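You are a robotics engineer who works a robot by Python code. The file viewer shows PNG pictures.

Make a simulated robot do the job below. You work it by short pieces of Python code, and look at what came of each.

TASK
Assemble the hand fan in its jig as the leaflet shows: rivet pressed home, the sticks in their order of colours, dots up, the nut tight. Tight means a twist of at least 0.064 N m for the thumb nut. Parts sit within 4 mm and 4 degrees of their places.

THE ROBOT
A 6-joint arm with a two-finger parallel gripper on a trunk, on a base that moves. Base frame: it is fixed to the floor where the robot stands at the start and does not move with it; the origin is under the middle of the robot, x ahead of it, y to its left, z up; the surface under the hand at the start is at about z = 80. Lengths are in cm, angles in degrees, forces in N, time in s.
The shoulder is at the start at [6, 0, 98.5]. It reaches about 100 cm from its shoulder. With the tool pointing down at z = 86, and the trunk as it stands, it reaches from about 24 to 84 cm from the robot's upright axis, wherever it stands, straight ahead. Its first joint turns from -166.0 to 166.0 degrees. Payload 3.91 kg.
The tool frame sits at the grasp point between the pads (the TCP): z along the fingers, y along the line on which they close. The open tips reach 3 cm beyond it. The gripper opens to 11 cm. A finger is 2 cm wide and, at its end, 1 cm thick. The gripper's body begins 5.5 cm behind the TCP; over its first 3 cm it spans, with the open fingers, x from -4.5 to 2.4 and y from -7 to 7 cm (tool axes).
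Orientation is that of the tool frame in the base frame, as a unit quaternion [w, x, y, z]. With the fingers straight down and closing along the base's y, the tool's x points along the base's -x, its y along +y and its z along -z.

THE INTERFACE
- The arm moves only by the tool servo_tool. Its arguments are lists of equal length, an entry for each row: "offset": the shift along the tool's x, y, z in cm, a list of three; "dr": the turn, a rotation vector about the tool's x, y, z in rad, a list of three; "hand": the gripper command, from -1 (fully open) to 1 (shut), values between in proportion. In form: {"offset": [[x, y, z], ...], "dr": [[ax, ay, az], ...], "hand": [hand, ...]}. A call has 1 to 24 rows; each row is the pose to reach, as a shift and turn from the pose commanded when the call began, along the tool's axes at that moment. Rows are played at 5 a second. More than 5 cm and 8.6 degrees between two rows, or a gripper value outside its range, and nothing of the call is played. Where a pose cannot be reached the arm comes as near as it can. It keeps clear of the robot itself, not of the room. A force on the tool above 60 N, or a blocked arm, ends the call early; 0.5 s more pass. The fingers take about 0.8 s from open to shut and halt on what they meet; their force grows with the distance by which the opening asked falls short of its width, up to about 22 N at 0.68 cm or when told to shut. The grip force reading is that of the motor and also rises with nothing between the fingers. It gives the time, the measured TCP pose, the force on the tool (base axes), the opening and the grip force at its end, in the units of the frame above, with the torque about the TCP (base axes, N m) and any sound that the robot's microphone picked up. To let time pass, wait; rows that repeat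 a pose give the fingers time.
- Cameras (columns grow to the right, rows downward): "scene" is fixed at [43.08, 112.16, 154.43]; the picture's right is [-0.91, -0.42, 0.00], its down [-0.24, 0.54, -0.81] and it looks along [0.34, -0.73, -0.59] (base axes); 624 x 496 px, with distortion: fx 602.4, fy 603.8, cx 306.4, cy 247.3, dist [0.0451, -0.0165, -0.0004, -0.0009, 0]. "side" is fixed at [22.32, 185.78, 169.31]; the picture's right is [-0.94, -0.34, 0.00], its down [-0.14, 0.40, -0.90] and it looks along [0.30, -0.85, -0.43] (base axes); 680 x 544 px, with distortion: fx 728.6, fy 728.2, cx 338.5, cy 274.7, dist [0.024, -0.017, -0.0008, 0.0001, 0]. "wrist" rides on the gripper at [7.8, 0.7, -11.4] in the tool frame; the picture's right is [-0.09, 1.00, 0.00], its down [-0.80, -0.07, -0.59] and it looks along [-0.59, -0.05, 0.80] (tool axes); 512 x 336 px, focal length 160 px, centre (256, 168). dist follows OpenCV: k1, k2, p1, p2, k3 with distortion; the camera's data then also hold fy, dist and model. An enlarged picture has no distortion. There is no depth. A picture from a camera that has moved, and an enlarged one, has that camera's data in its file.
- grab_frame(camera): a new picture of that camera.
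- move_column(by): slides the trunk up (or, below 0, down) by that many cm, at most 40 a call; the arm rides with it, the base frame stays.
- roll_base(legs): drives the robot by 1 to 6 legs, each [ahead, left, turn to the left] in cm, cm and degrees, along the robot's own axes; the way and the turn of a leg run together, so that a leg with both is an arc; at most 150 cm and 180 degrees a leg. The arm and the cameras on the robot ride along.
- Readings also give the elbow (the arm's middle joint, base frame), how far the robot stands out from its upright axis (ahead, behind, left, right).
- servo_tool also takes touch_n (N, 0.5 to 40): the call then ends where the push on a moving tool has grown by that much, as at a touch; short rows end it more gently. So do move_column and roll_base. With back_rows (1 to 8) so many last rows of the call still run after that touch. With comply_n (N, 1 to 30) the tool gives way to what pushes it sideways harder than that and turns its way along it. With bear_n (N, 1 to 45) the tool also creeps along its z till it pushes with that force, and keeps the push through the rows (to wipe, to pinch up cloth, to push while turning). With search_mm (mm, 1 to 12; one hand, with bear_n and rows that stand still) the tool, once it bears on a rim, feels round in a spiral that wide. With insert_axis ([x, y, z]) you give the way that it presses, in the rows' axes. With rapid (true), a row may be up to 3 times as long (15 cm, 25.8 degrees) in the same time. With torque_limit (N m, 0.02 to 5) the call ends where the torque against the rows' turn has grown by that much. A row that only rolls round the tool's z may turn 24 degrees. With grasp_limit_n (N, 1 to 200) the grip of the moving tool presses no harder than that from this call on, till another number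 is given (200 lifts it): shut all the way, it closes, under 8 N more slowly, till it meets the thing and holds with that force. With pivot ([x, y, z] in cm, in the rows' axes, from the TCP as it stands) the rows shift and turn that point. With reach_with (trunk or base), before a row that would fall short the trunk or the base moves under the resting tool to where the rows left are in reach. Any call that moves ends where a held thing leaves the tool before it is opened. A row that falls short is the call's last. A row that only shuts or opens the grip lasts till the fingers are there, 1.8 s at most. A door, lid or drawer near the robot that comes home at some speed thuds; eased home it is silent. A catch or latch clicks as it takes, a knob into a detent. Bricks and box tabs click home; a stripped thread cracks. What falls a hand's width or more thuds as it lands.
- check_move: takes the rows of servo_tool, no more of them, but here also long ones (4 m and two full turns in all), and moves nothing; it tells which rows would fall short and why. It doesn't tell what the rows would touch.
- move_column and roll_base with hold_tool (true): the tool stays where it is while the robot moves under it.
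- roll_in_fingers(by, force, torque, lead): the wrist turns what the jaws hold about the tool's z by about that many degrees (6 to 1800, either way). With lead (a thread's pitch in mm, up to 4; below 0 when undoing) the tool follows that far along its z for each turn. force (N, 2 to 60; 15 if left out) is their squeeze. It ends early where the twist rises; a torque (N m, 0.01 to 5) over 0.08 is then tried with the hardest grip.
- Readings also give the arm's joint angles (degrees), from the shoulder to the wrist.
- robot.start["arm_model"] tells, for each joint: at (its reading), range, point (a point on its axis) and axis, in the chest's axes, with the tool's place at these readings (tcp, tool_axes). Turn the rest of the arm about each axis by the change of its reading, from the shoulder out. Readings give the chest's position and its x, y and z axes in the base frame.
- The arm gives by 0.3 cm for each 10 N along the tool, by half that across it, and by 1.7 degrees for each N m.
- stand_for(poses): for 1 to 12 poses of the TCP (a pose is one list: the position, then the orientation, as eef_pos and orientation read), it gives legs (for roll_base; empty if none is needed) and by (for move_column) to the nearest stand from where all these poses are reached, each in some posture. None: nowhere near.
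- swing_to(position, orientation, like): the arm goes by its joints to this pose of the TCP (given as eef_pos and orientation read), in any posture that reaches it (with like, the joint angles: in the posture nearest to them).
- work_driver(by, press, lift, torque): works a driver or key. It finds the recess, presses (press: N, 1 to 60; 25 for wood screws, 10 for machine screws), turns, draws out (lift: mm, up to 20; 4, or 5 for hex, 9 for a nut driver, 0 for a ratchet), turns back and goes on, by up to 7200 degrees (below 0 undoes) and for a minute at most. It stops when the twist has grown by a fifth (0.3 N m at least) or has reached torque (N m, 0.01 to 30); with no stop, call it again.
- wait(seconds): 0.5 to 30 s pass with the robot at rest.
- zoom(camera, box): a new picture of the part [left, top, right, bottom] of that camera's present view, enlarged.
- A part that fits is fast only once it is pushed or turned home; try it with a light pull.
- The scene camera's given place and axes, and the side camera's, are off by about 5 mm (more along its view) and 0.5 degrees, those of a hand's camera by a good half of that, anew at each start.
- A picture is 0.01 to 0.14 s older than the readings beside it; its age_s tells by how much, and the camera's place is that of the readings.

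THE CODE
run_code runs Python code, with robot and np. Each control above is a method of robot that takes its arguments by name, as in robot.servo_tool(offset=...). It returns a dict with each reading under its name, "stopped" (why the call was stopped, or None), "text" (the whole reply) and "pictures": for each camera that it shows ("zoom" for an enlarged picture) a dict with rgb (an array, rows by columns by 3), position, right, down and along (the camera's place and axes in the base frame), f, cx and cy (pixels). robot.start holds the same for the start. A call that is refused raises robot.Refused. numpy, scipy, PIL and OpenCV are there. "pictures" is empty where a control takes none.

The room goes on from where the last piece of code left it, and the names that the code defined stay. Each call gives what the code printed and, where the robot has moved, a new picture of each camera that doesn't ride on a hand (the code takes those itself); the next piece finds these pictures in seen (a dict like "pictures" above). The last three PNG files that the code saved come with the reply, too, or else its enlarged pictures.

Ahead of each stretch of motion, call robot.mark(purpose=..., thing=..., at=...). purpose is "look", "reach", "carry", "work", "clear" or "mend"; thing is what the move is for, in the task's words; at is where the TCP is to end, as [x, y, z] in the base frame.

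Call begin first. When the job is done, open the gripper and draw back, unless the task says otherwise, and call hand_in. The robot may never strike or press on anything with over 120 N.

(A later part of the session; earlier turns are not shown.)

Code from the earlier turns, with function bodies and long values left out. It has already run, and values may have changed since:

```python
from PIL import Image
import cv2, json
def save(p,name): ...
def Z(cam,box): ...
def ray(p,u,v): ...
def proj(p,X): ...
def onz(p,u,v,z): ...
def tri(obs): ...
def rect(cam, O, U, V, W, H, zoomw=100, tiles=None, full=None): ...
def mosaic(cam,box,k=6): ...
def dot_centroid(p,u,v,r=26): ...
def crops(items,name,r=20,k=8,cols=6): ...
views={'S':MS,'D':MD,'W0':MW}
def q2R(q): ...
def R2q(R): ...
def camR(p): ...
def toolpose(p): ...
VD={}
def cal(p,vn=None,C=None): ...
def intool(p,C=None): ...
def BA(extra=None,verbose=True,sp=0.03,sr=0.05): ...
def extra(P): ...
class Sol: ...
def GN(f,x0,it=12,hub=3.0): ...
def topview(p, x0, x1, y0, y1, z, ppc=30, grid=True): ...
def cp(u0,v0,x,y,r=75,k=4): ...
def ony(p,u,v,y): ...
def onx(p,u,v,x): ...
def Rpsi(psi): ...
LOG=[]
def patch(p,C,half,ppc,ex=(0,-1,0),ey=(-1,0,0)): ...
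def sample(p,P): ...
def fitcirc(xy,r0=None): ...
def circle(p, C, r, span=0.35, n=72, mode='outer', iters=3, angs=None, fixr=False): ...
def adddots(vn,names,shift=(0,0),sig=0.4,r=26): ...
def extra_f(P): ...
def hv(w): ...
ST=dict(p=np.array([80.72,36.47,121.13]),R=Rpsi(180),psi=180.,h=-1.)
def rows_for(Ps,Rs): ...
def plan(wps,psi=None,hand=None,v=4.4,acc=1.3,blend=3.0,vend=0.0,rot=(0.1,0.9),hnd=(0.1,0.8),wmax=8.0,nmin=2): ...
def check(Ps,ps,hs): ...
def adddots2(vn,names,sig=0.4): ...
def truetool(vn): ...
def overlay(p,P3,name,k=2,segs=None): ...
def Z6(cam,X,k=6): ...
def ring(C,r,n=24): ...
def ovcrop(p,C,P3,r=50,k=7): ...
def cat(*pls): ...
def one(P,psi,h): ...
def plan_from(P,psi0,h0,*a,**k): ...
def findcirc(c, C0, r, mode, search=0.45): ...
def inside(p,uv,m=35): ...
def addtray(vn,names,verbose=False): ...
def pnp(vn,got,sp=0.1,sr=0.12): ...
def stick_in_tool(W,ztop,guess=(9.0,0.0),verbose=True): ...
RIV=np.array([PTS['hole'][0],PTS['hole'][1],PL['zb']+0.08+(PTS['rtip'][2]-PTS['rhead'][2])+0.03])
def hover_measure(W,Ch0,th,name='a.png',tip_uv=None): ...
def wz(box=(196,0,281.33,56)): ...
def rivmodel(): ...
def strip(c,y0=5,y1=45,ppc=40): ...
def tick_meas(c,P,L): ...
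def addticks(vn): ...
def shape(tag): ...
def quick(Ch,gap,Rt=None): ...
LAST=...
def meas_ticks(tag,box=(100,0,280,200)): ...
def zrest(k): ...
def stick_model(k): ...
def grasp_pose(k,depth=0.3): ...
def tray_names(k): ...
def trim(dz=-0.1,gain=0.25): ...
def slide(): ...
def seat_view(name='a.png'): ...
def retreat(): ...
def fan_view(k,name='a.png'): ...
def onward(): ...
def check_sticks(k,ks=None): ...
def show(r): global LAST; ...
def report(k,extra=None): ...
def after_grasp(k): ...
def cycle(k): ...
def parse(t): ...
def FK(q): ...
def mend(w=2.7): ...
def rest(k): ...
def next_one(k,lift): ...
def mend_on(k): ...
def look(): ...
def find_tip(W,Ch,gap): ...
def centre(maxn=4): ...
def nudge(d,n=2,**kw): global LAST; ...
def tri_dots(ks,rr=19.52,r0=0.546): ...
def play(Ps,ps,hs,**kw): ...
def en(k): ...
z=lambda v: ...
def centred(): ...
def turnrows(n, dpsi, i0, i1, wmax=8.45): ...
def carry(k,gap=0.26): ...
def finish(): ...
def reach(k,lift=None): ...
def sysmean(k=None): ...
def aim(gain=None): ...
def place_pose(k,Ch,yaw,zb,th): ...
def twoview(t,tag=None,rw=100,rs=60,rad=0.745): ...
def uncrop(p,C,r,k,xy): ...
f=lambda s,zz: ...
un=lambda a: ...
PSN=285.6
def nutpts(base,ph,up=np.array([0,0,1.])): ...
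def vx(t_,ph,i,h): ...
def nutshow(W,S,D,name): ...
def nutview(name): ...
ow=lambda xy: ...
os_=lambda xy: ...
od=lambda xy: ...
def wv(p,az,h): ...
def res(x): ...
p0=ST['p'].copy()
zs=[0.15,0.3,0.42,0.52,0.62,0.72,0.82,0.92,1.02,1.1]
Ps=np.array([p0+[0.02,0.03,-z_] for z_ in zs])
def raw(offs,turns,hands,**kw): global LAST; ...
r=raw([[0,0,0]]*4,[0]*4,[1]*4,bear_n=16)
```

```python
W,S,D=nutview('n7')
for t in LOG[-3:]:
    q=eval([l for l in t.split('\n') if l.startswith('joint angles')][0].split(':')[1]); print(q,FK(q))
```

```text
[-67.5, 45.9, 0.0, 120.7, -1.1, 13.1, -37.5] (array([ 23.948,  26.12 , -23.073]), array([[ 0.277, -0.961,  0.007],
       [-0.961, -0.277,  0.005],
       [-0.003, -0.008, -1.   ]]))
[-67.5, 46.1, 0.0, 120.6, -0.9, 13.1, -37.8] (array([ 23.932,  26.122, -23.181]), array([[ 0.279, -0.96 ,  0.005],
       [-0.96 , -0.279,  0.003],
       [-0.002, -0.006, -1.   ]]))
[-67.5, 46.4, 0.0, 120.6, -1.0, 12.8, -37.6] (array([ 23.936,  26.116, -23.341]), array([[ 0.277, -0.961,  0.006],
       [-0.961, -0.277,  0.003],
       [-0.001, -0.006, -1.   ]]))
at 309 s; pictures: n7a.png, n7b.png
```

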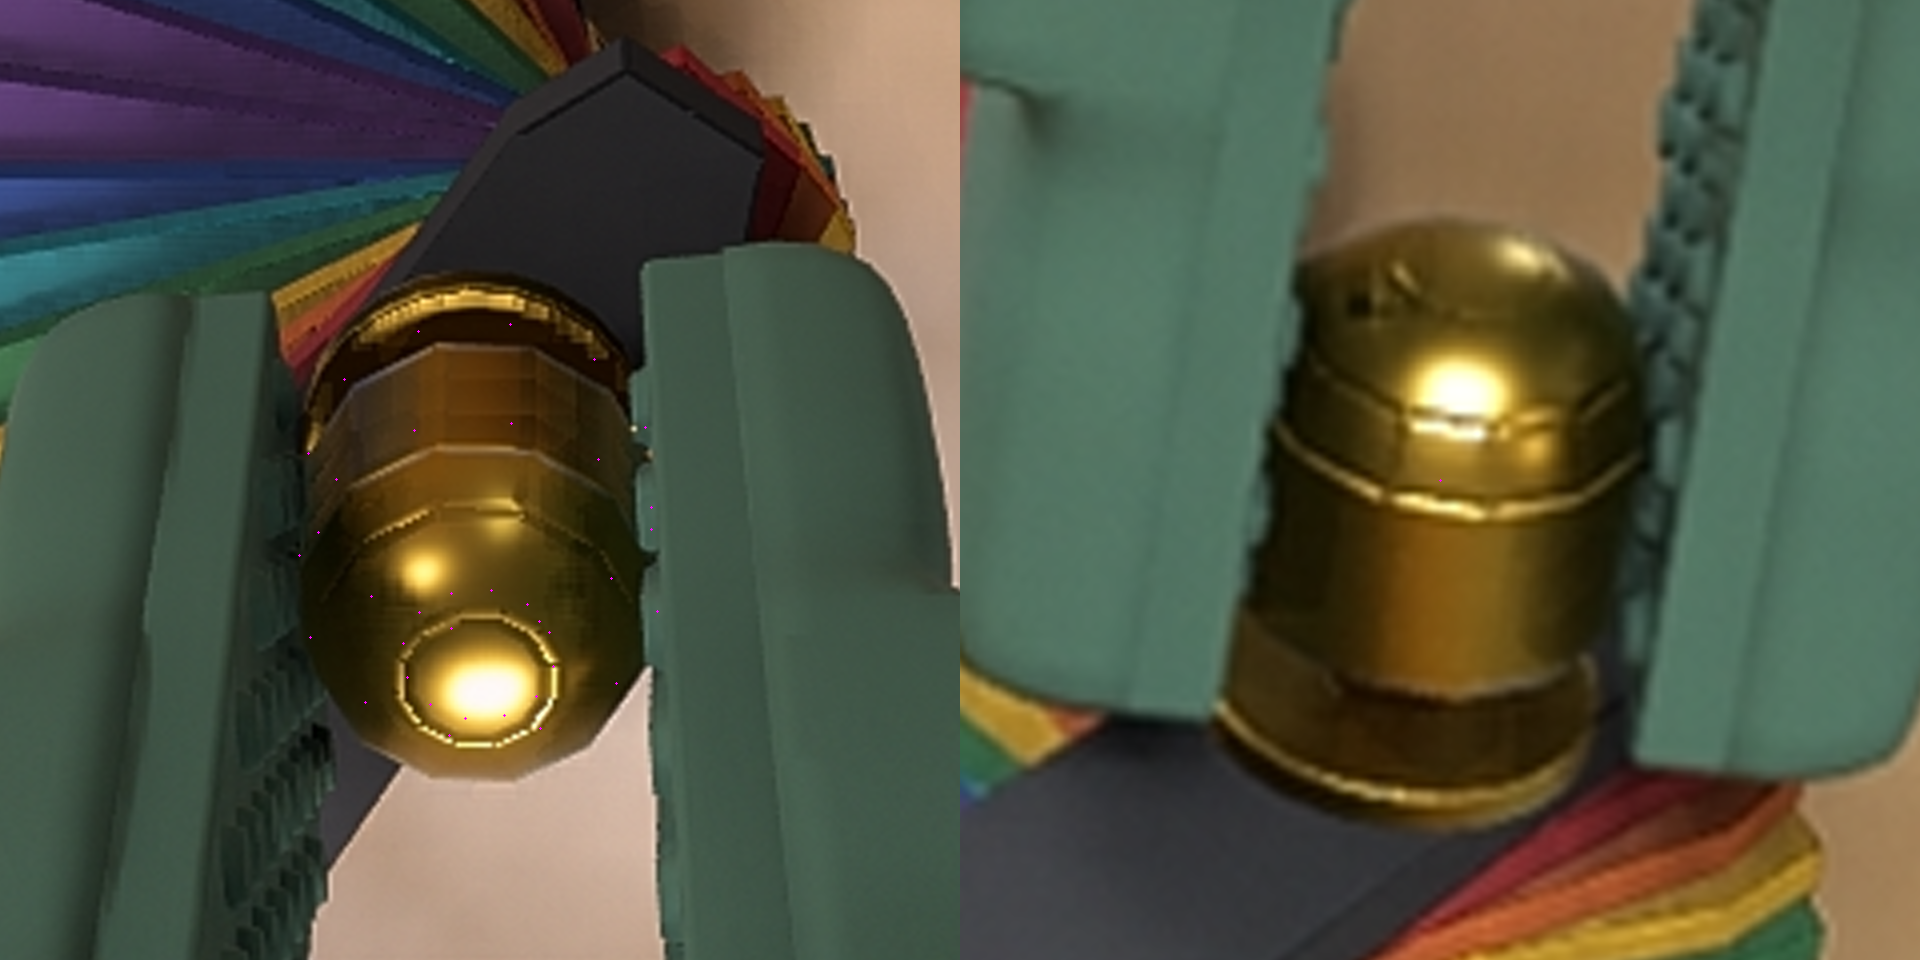

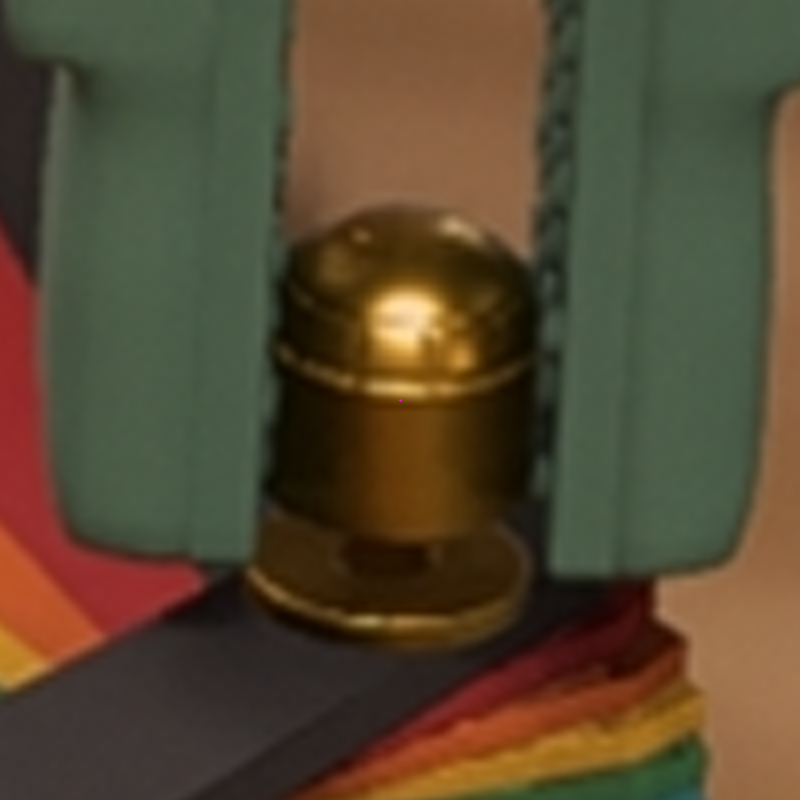

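```python
ims=[]
for k in ['W1','W2','W3','W4','W5','W6','W7','W8','W9','W10','W11','W12']:
    v=views[k]; c=cal(v,k) if k in VD else cal(v); pt,Rt_=toolpose(v)
    tgt=np.array([109.15,23.2,81.2]) if pt[0]>100 and pt[1]>20 else np.array([RIV[0],RIV[1],82.0])
    try:
        u=proj(c,tgt); ok=inside(c,u)
    except Exception as e: ok=False
    print(k,pt.round(1),v['rgb'].shape,u.round(),ok)
    if ok:
        im=ovcrop(c,tgt,[tgt],r=100,k=2); cv2.putText(im,k,(5,25),0,0.9,(255,255,255),2); ims.append(im)
while len(ims)%4: ims.append(np.zeros_like(ims[0]))
Image.fromarray(np.vstack([np.hstack(ims[i:i+4]) for i in range(0,len(ims),4)])).save('h1.png')
v=views['S']; c=cal(v); a=ovcrop(c,[109.15,23.2,82.2],[[109.15,23.2,82.2]],r=100,k=4); b=ovcrop(c,[RIV[0],RIV[1],81.4],[[RIV[0],RIV[1],81.4]],r=50,k=8)
Image.fromarray(np.hstack([a,b])).save('h2.png')
v=views['S4']; Image.fromarray(v['rgb']).save('h3.png')
```

```text
W1 [ 80.8  36.4 121.1] (1200, 1620, 3) [ 805. -252.] False
W2 [108.9  23.1  91.5] (1200, 1620, 3) [1183.  734.] True
W3 [109.   23.1  85.7] (1200, 1620, 3) [1171.  842.] True
W4 [57.3 26.1 87.5] (1200, 1920, 3) [935. 810.] True
W5 [100.1  10.3  86.4] (1200, 1920, 3) [-3173.  -191.] False
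W6 [99.8 10.1 84.2] (1200, 1920, 3) [-4163.  -348.] False
W7 [60.5 17.9 89.2] (1200, 1920, 3) [886. 197.] True
W8 [60.8 17.7 87.8] (1200, 1920, 3) [868. 186.] True
W9 [60.5 17.9 86.1] (1200, 840, 3) [630. 194.] True
W10 [55.8 25.9 89.4] (1200, 1140, 3) [759. 779.] True
W11 [60.4 18.  89.1] (1200, 840, 3) [641. 209.] True
W12 [60.4 17.9 89.1] (1200, 840, 3) [641. 209.] True
at 309 s; pictures: h1.png, h2.png, h3.png
```

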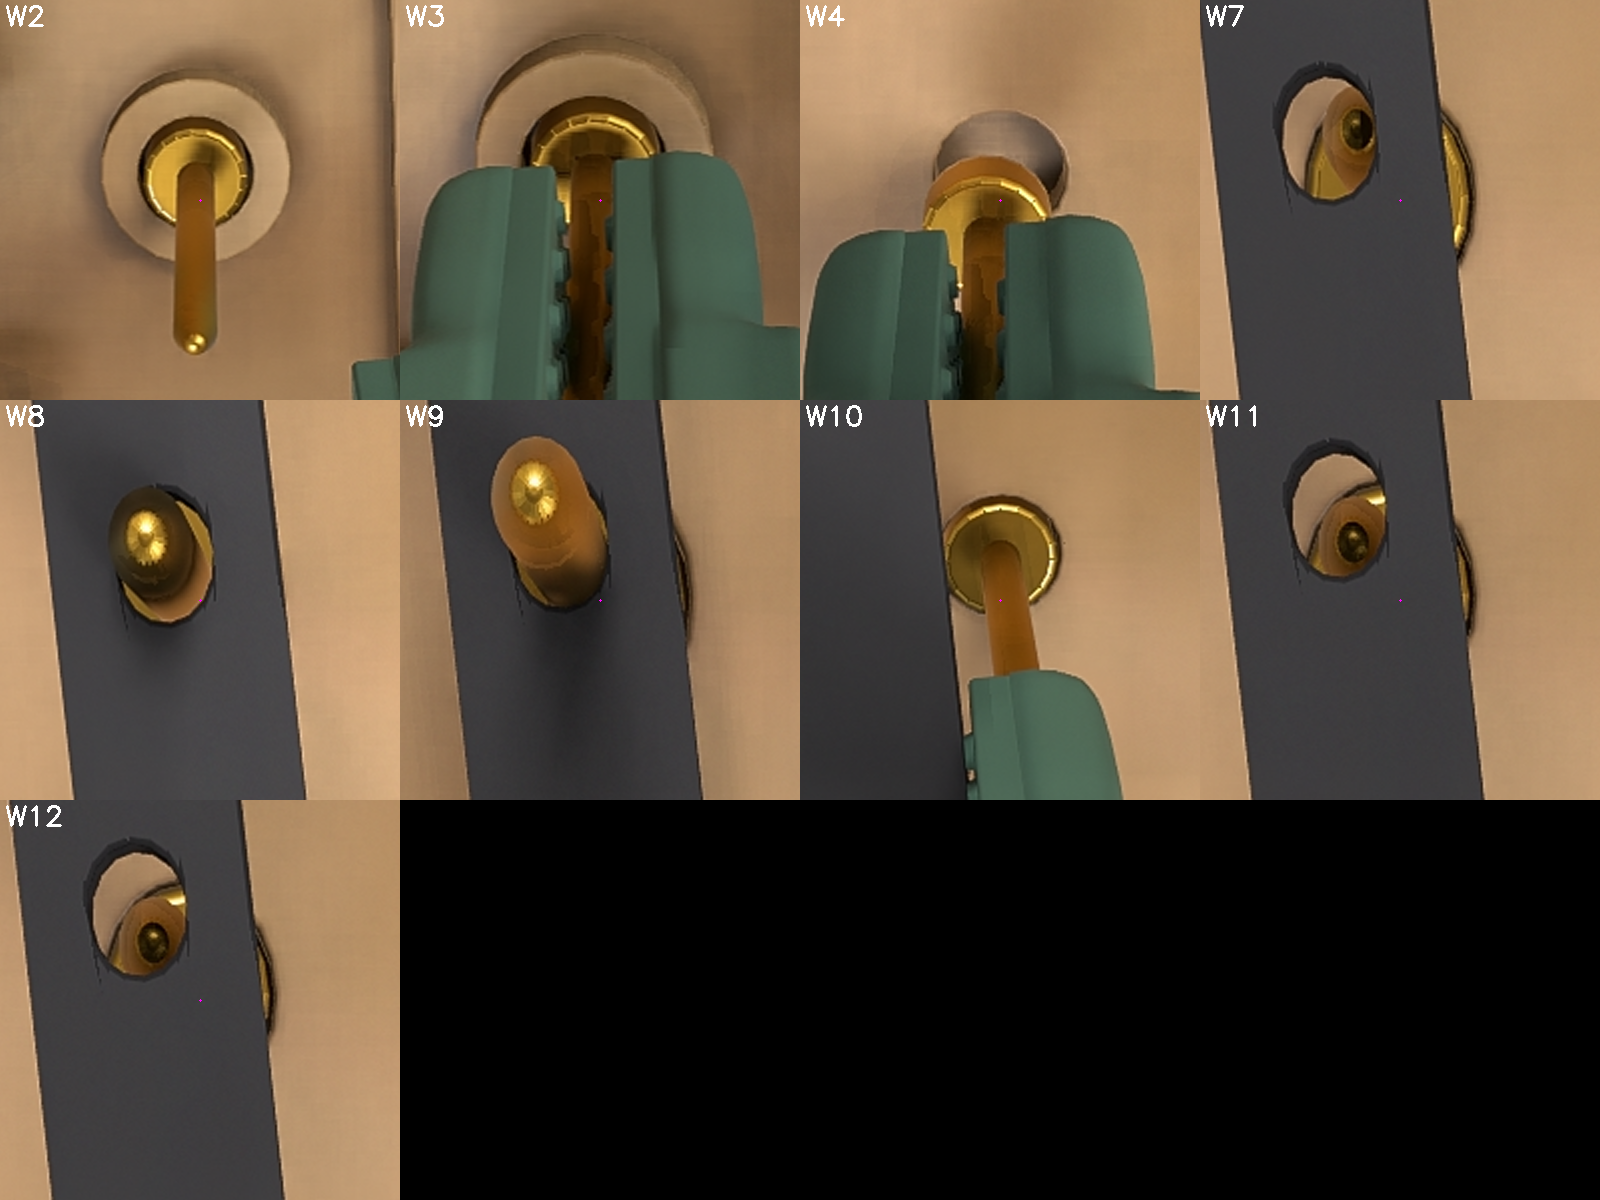

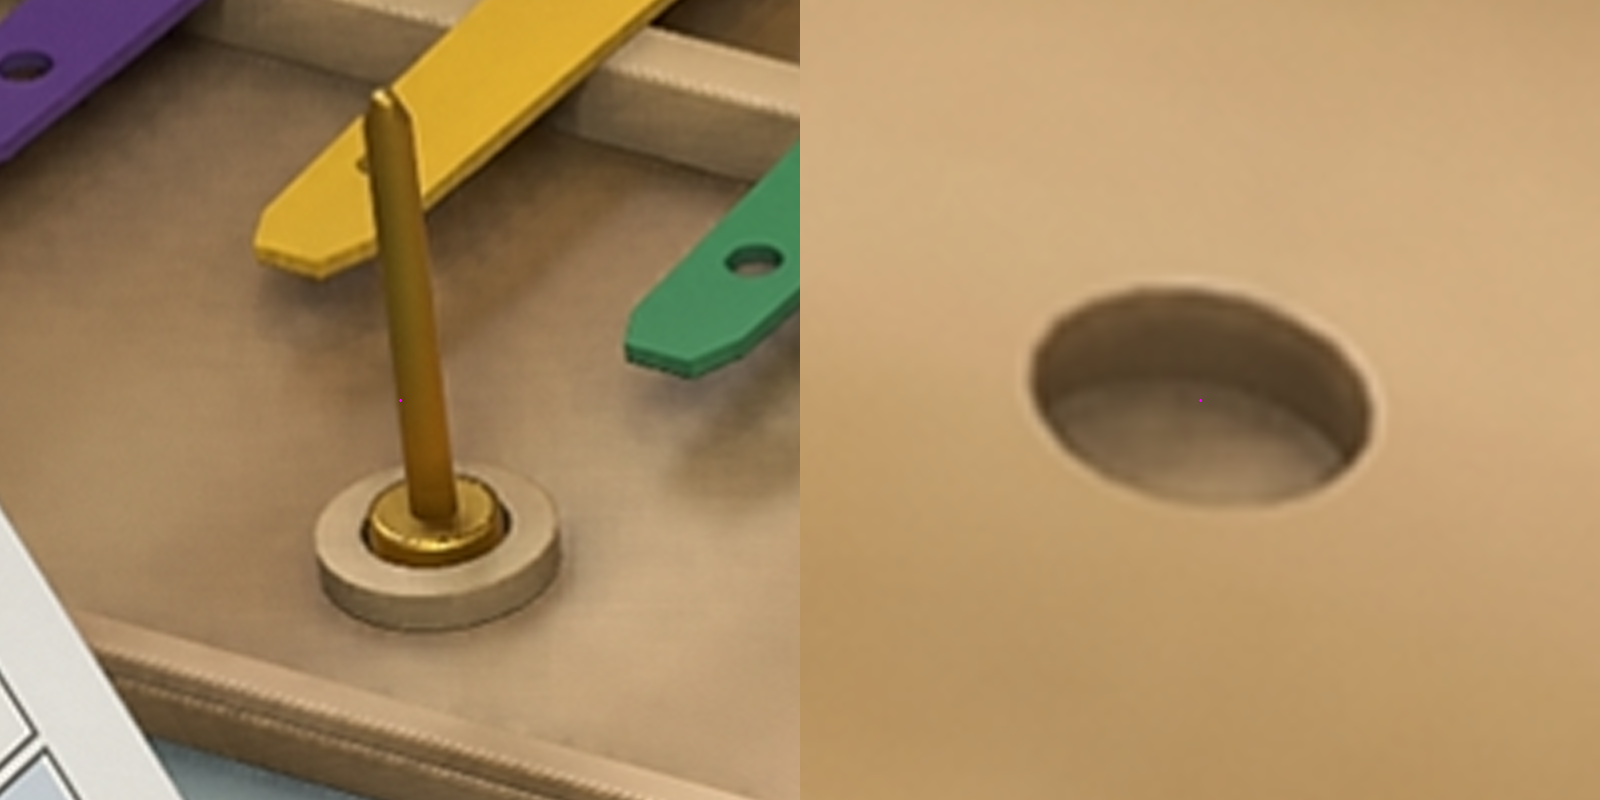

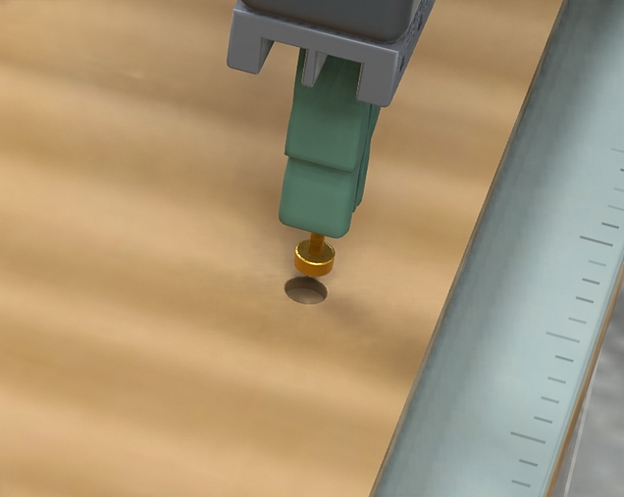

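```python
turns=[0,8,24,46,68,90,112,134,156,172,180]
r=raw([[0,0,0]]*len(turns),turns,[1]*len(turns),bear_n=4)
print(FK(r['joint angles'])[0])
S=cal(Z6('scene',RIV+[0,0,0.3])); D=cal(Z6('side',RIV+[0,0,0.3])); W=mosaic('wrist',[215,100,300,166]); nutshow(W,S,D,'n8')
```

```text
time_s: 311.9
eef_pos: [57.3, 26.27, 88.62]
force: [-0.4, 0.3, 5.5]
ft_torque: [0.03, 0.06, 0.02]
opening: 1.37
grip_force: 22.1
joint angles: [-67.4, 46.4, 0.0, 120.5, -0.6, 13.0, 142.3]
joints allow a turn about the tool's z of: [30.0, -310.0]
trunk travel left (down, up): [-53.5, 0.5]
chest position: [33.29, 0.19, 112.04]
[ 23.943  26.081 -23.345]
at 312 s; pictures: scene, side, n8a.png, n8b.png
```

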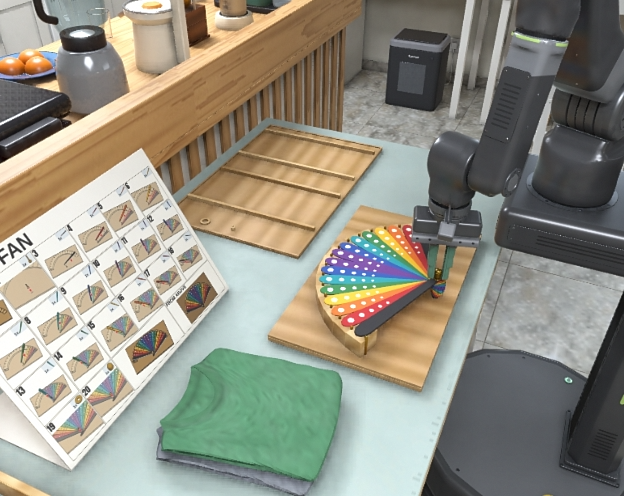

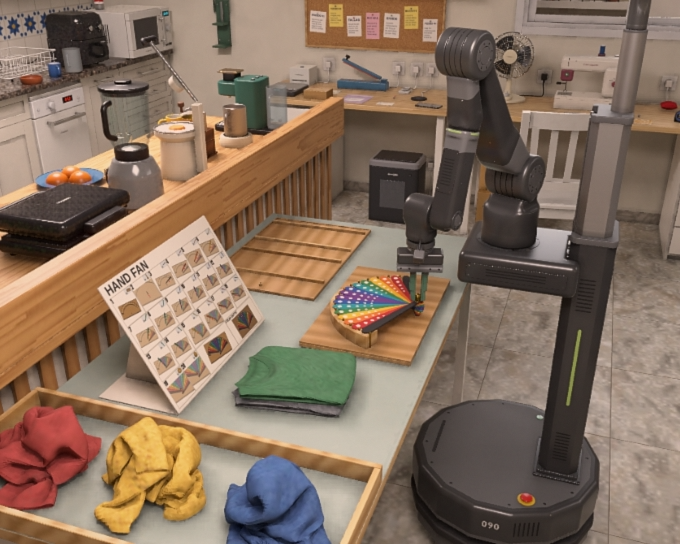

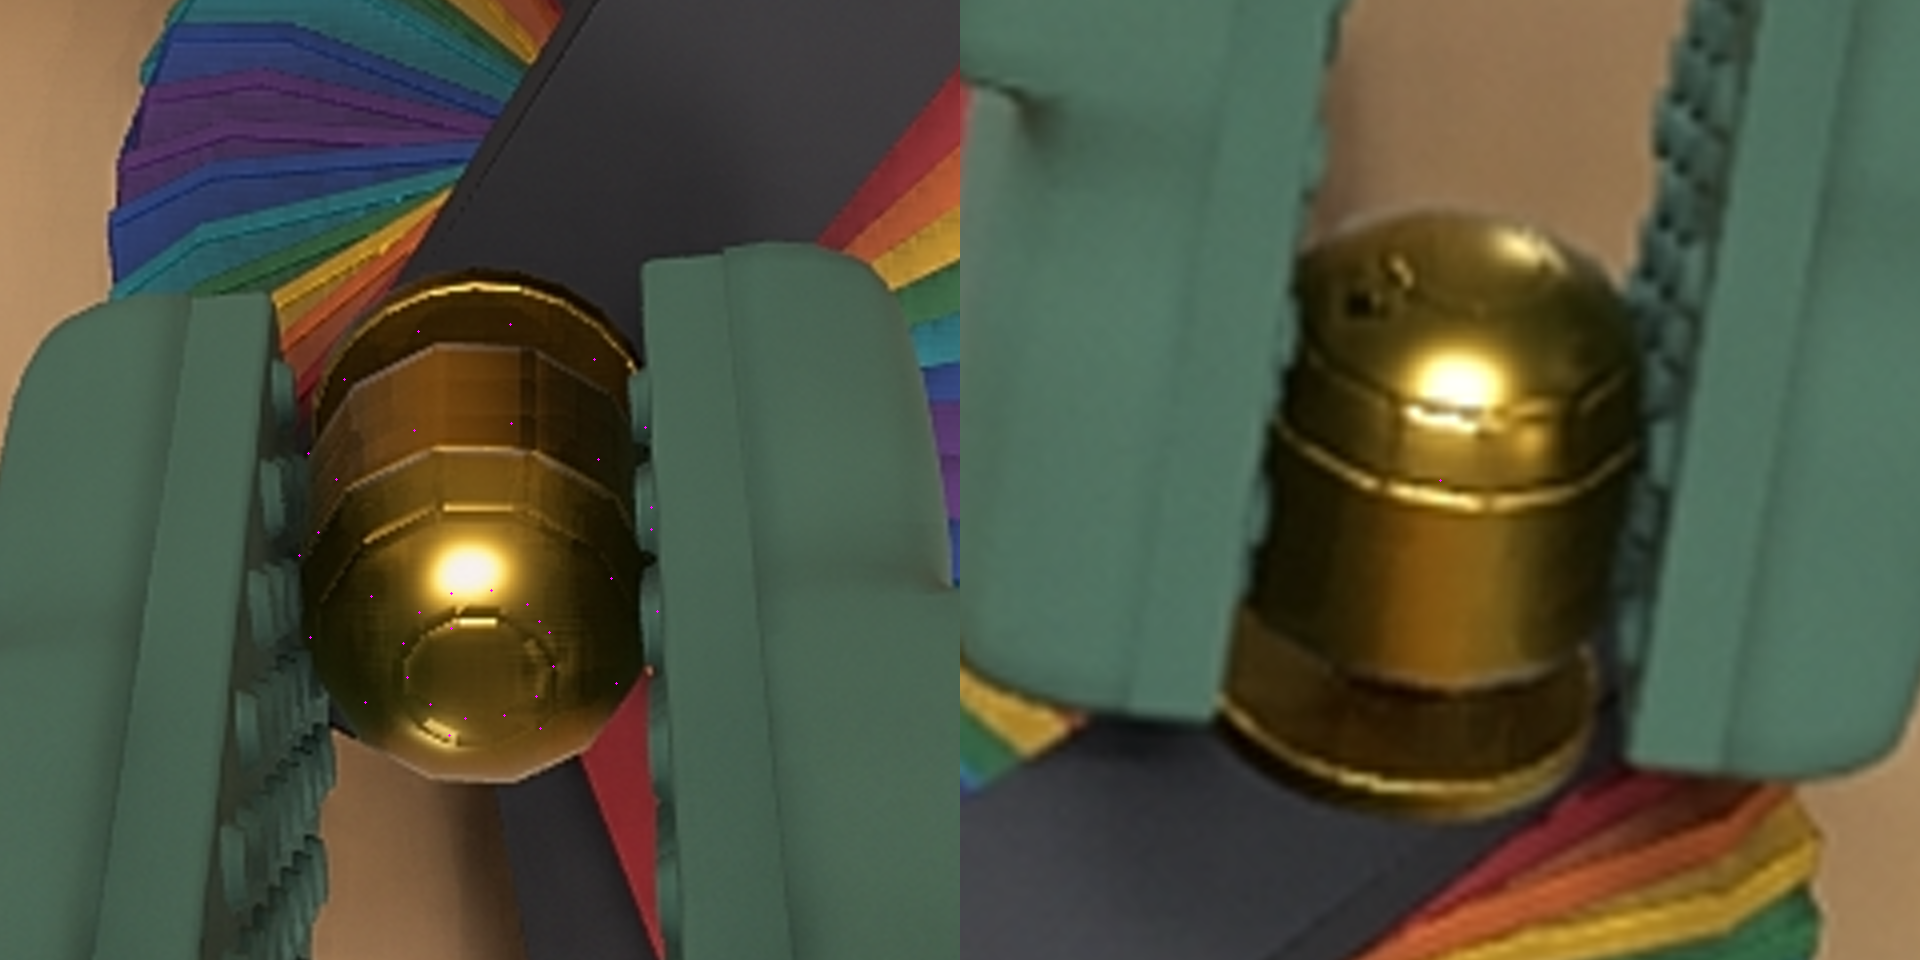

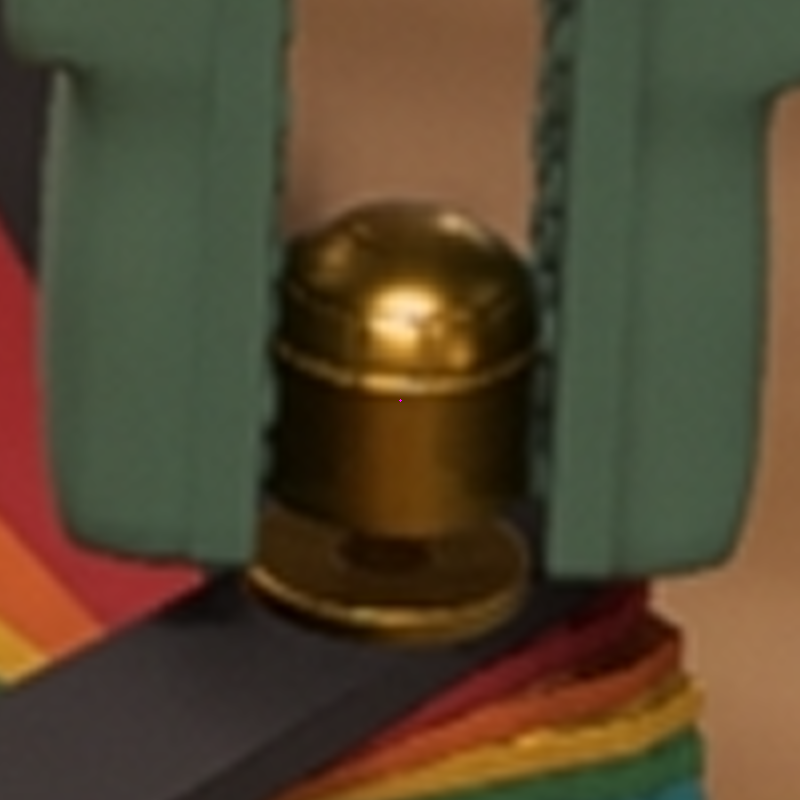

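```python
robot.mark(purpose='mend',thing='thumb nut',at=[57.25,26.2,88.85])
r=raw([[0,0,-0.2],[0,0,-0.38]],[0,0],[1,1])
print(FK(r['joint angles'])[0])
W,S,D=nutview('n9')
```

```text
time_s: 312.5
eef_pos: [57.49, 26.27, 88.73]
force: [-1.5, 0.2, -1.1]
ft_torque: [0.02, 0.06, 0.01]
opening: 1.37
grip_force: 22.2
joint angles: [-67.4, 45.8, 0.0, 120.6, -0.6, 13.5, 142.1]
joints allow a turn about the tool's z of: [30.0, -310.0]
trunk travel left (down, up): [-53.5, 0.5]
chest position: [33.29, 0.2, 112.03]
[ 23.932  26.048 -23.026]
at 313 s; pictures: scene, side, n9a.png, n9b.png
```

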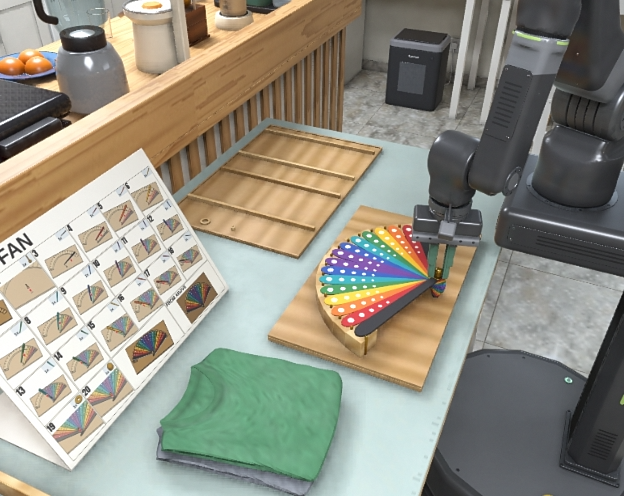

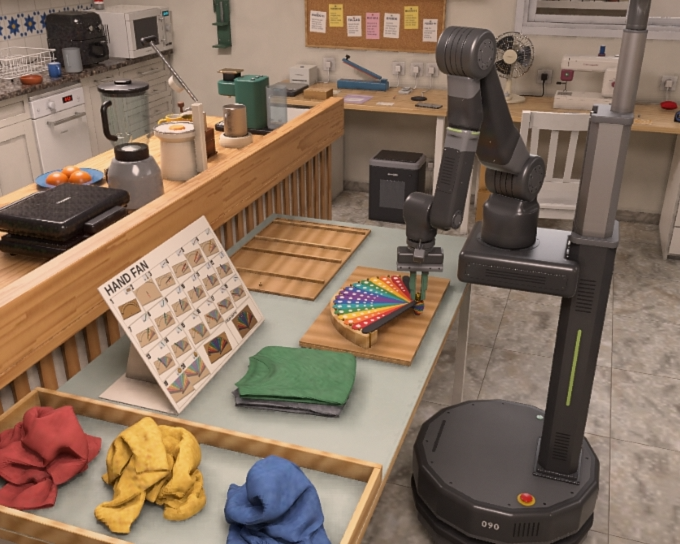

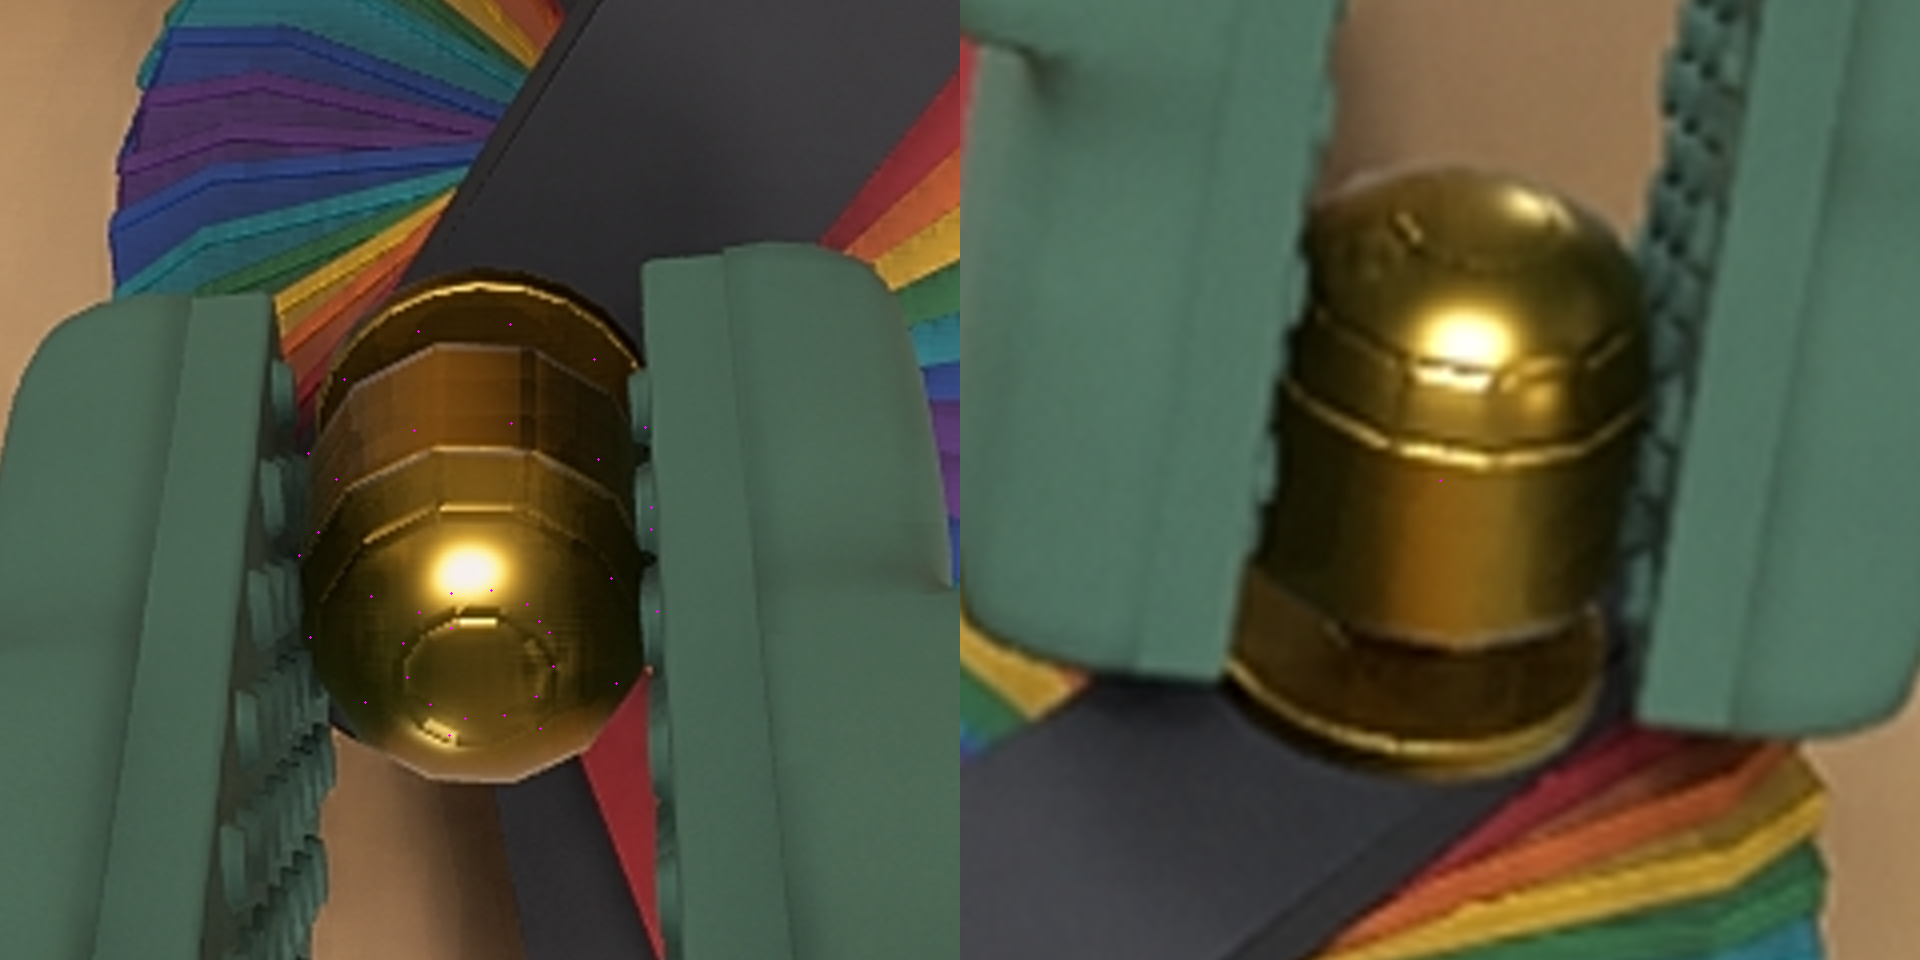

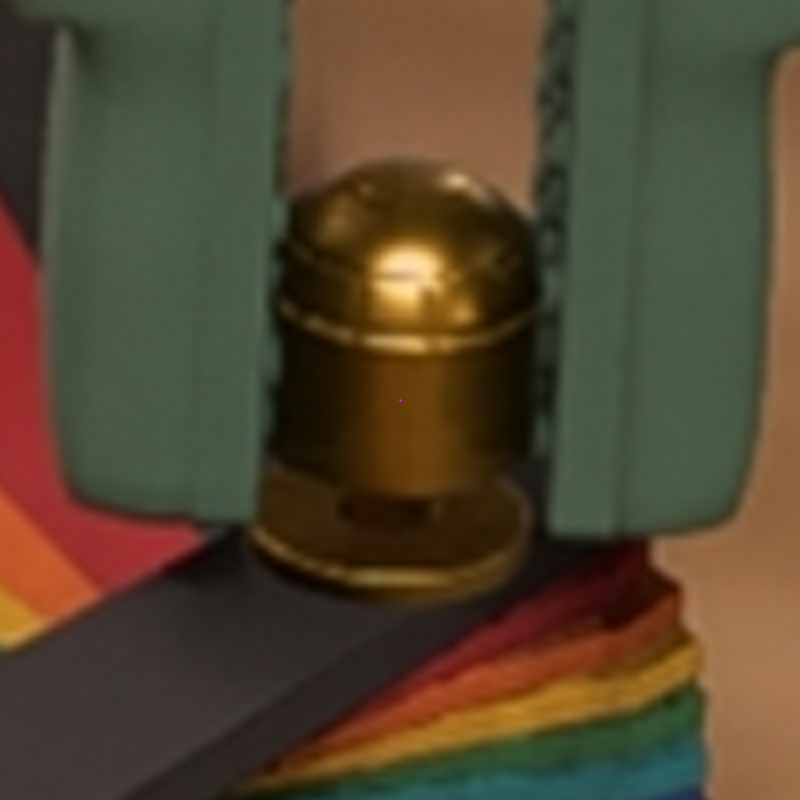

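```python
robot.mark(purpose='mend',thing='rivet',at=[57.25,26.2,88.6])
r=raw([[0,0,0.17],[0,0,0.33],[0,0,0.46],[0,0,0.56]],[0]*4,[1]*4)
print(FK(r['joint angles'])[0])
W,S,D=nutview('n10')
```

```text
time_s: 313.6
eef_pos: [57.16, 26.38, 88.53]
force: [0.3, -0.5, 10.8]
ft_torque: [-0.09, -0.02, 0.01]
opening: 1.37
grip_force: 21.7
joint angles: [-67.7, 46.5, 0.0, 120.6, -1.4, 12.9, 143.0]
joints allow a turn about the tool's z of: [30.0, -310.0]
trunk travel left (down, up): [-53.5, 0.5]
chest position: [33.27, 0.16, 112.06]
[ 23.858  26.138 -23.385]
at 314 s; pictures: scene, side, n10a.png, n10b.png
```

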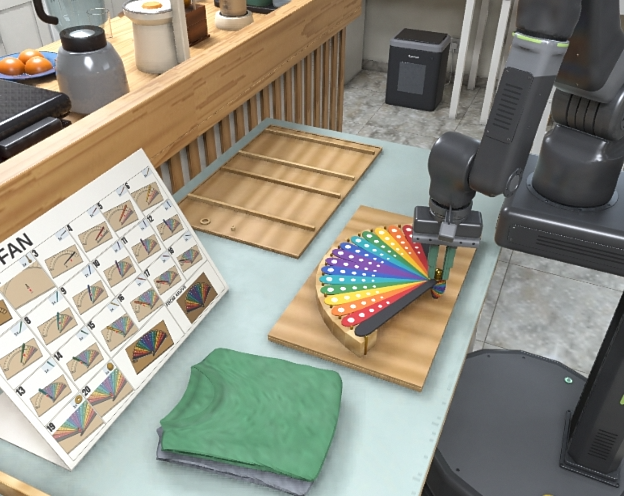

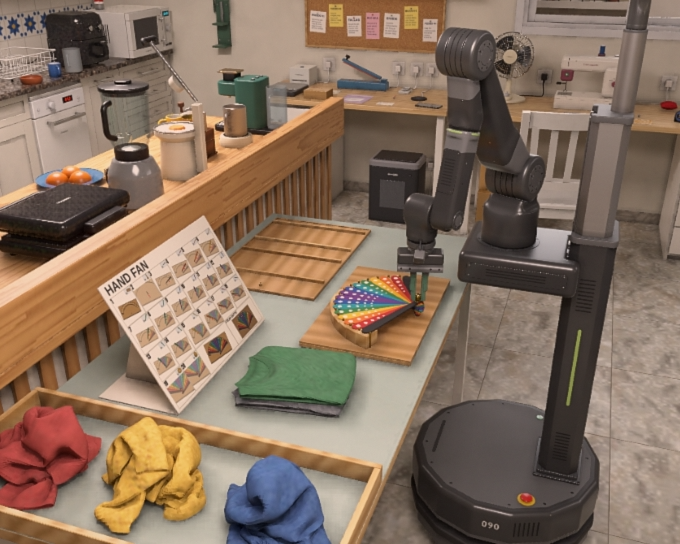

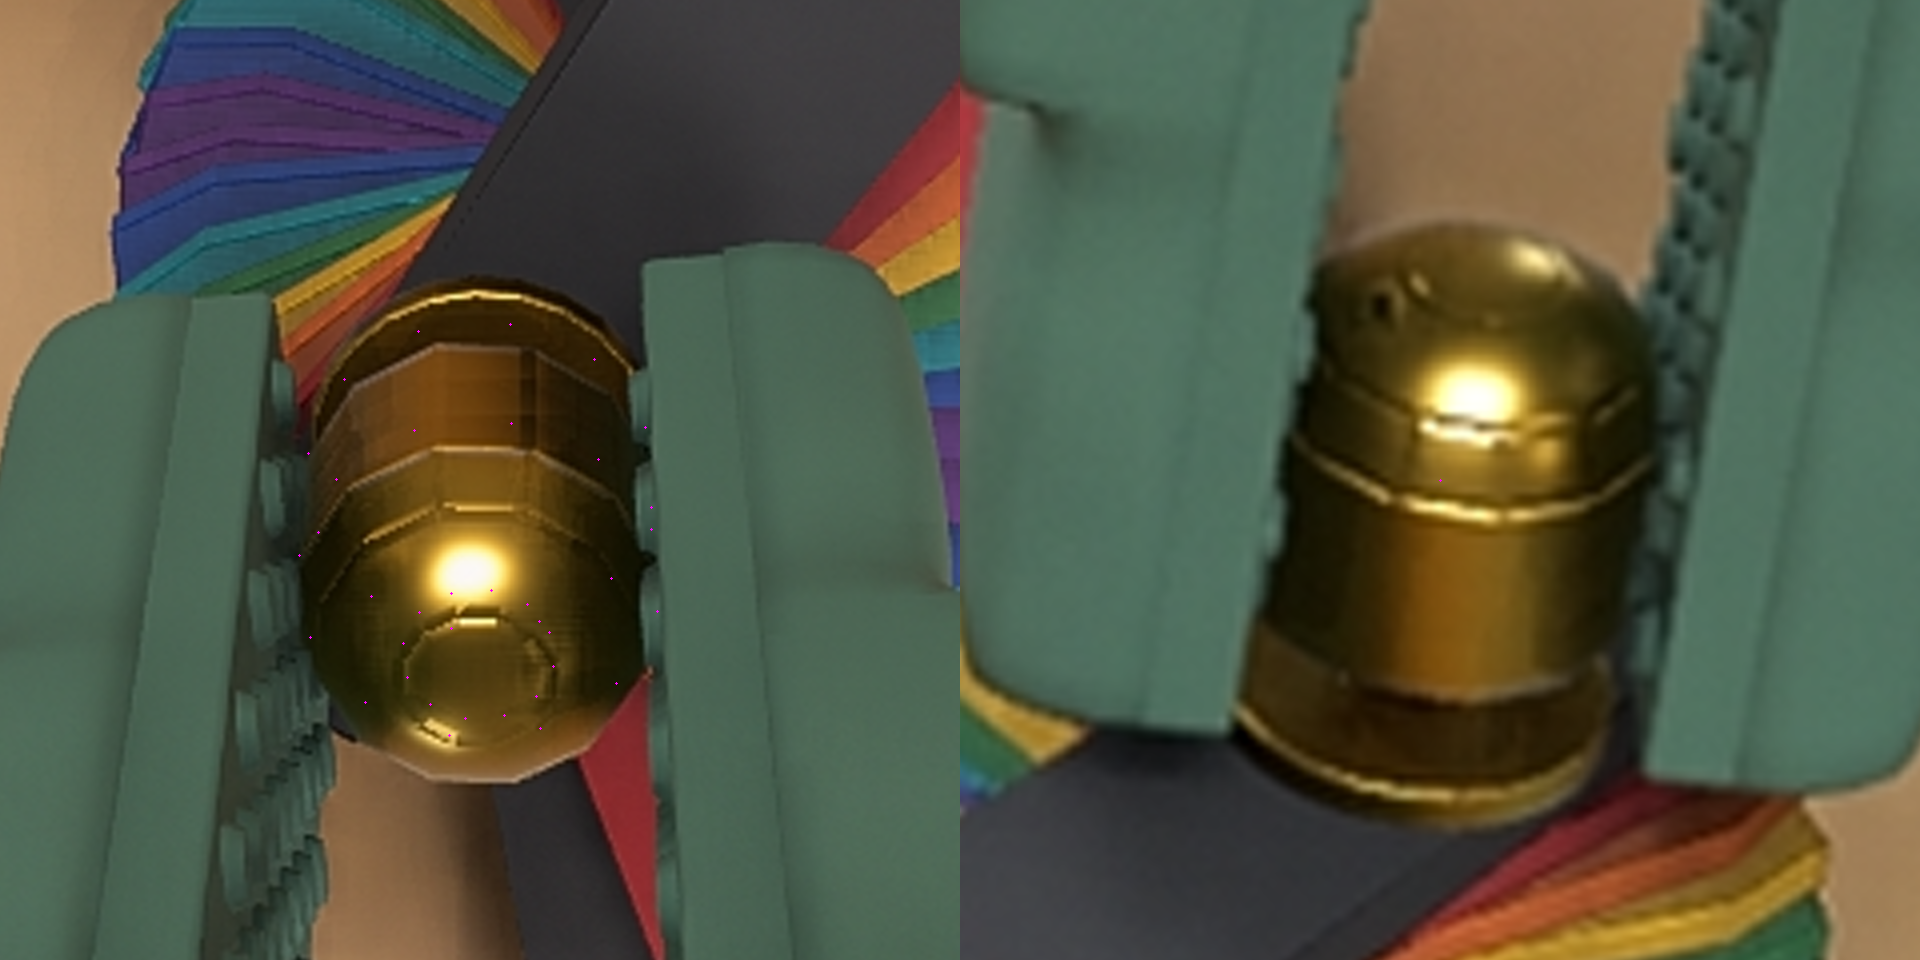

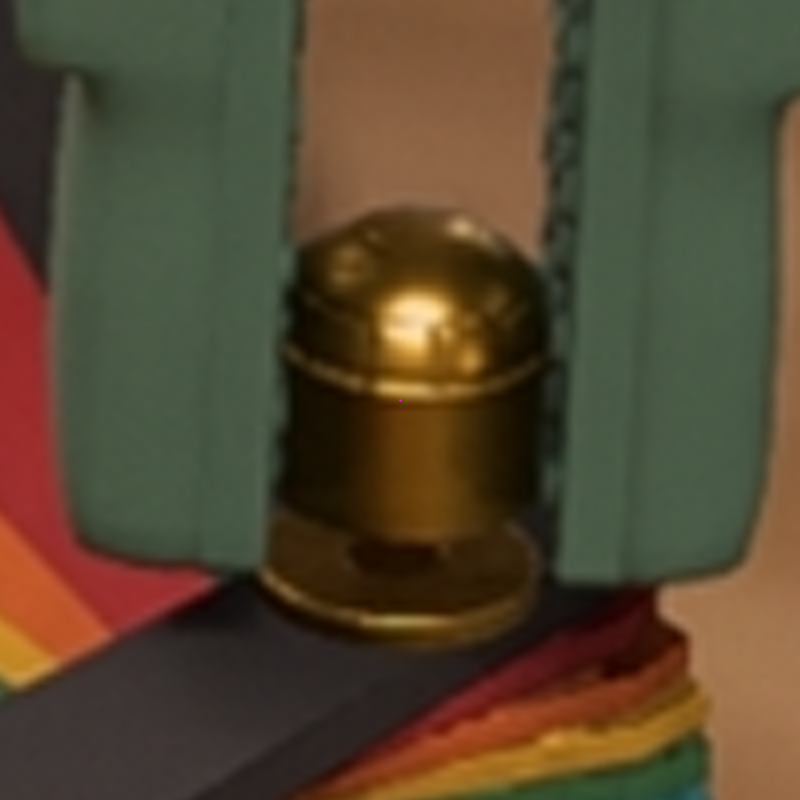

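```python
robot.mark(purpose='mend',thing='rivet',at=[57.25,26.2,87.95])
zs=[-0.27,-0.27,-0.27,-0.25,-0.15,0.05,0.25,0.42,0.56,0.66]; tn=[0,0,-10,-30,-46,-52,-52,-52,-52,-52]
r=raw([[0,0,z_] for z_ in zs],tn,[hv(1.5)]+[hv(2.0)]*9)
print(FK(r['joint angles'])[0])
S=cal(Z6('scene',RIV+[0,0,-1])); D=cal(Z6('side',RIV+[0,0,-1])); W=mosaic('wrist',[215,90,300,166])
a=ovcrop(intool(W),[0,0,3.3],[[0,0,3]],r=150,k=3); b=ovcrop(S,RIV-[0,0,2],[RIV],r=112,k=4)
Image.fromarray(np.hstack([a[:896],b])).save('p1.png')
```

```text
time_s: 316.1
eef_pos: [57.24, 26.34, 88.08]
force: [-1.9, -1.5, 11.3]
ft_torque: [0.12, 0.03, 0.0]
opening: 1.95
grip_force: 0.0
joint angles: [-67.6, 47.4, 0.0, 120.6, -1.3, 11.6, 90.7]
joints allow a turn about the tool's z of: [80.0, -260.0]
trunk travel left (down, up): [-53.5, 0.5]
chest position: [33.27, 0.16, 112.04]
[ 23.919  26.188 -23.874]
at 316 s; pictures: scene, side, p1.png
```

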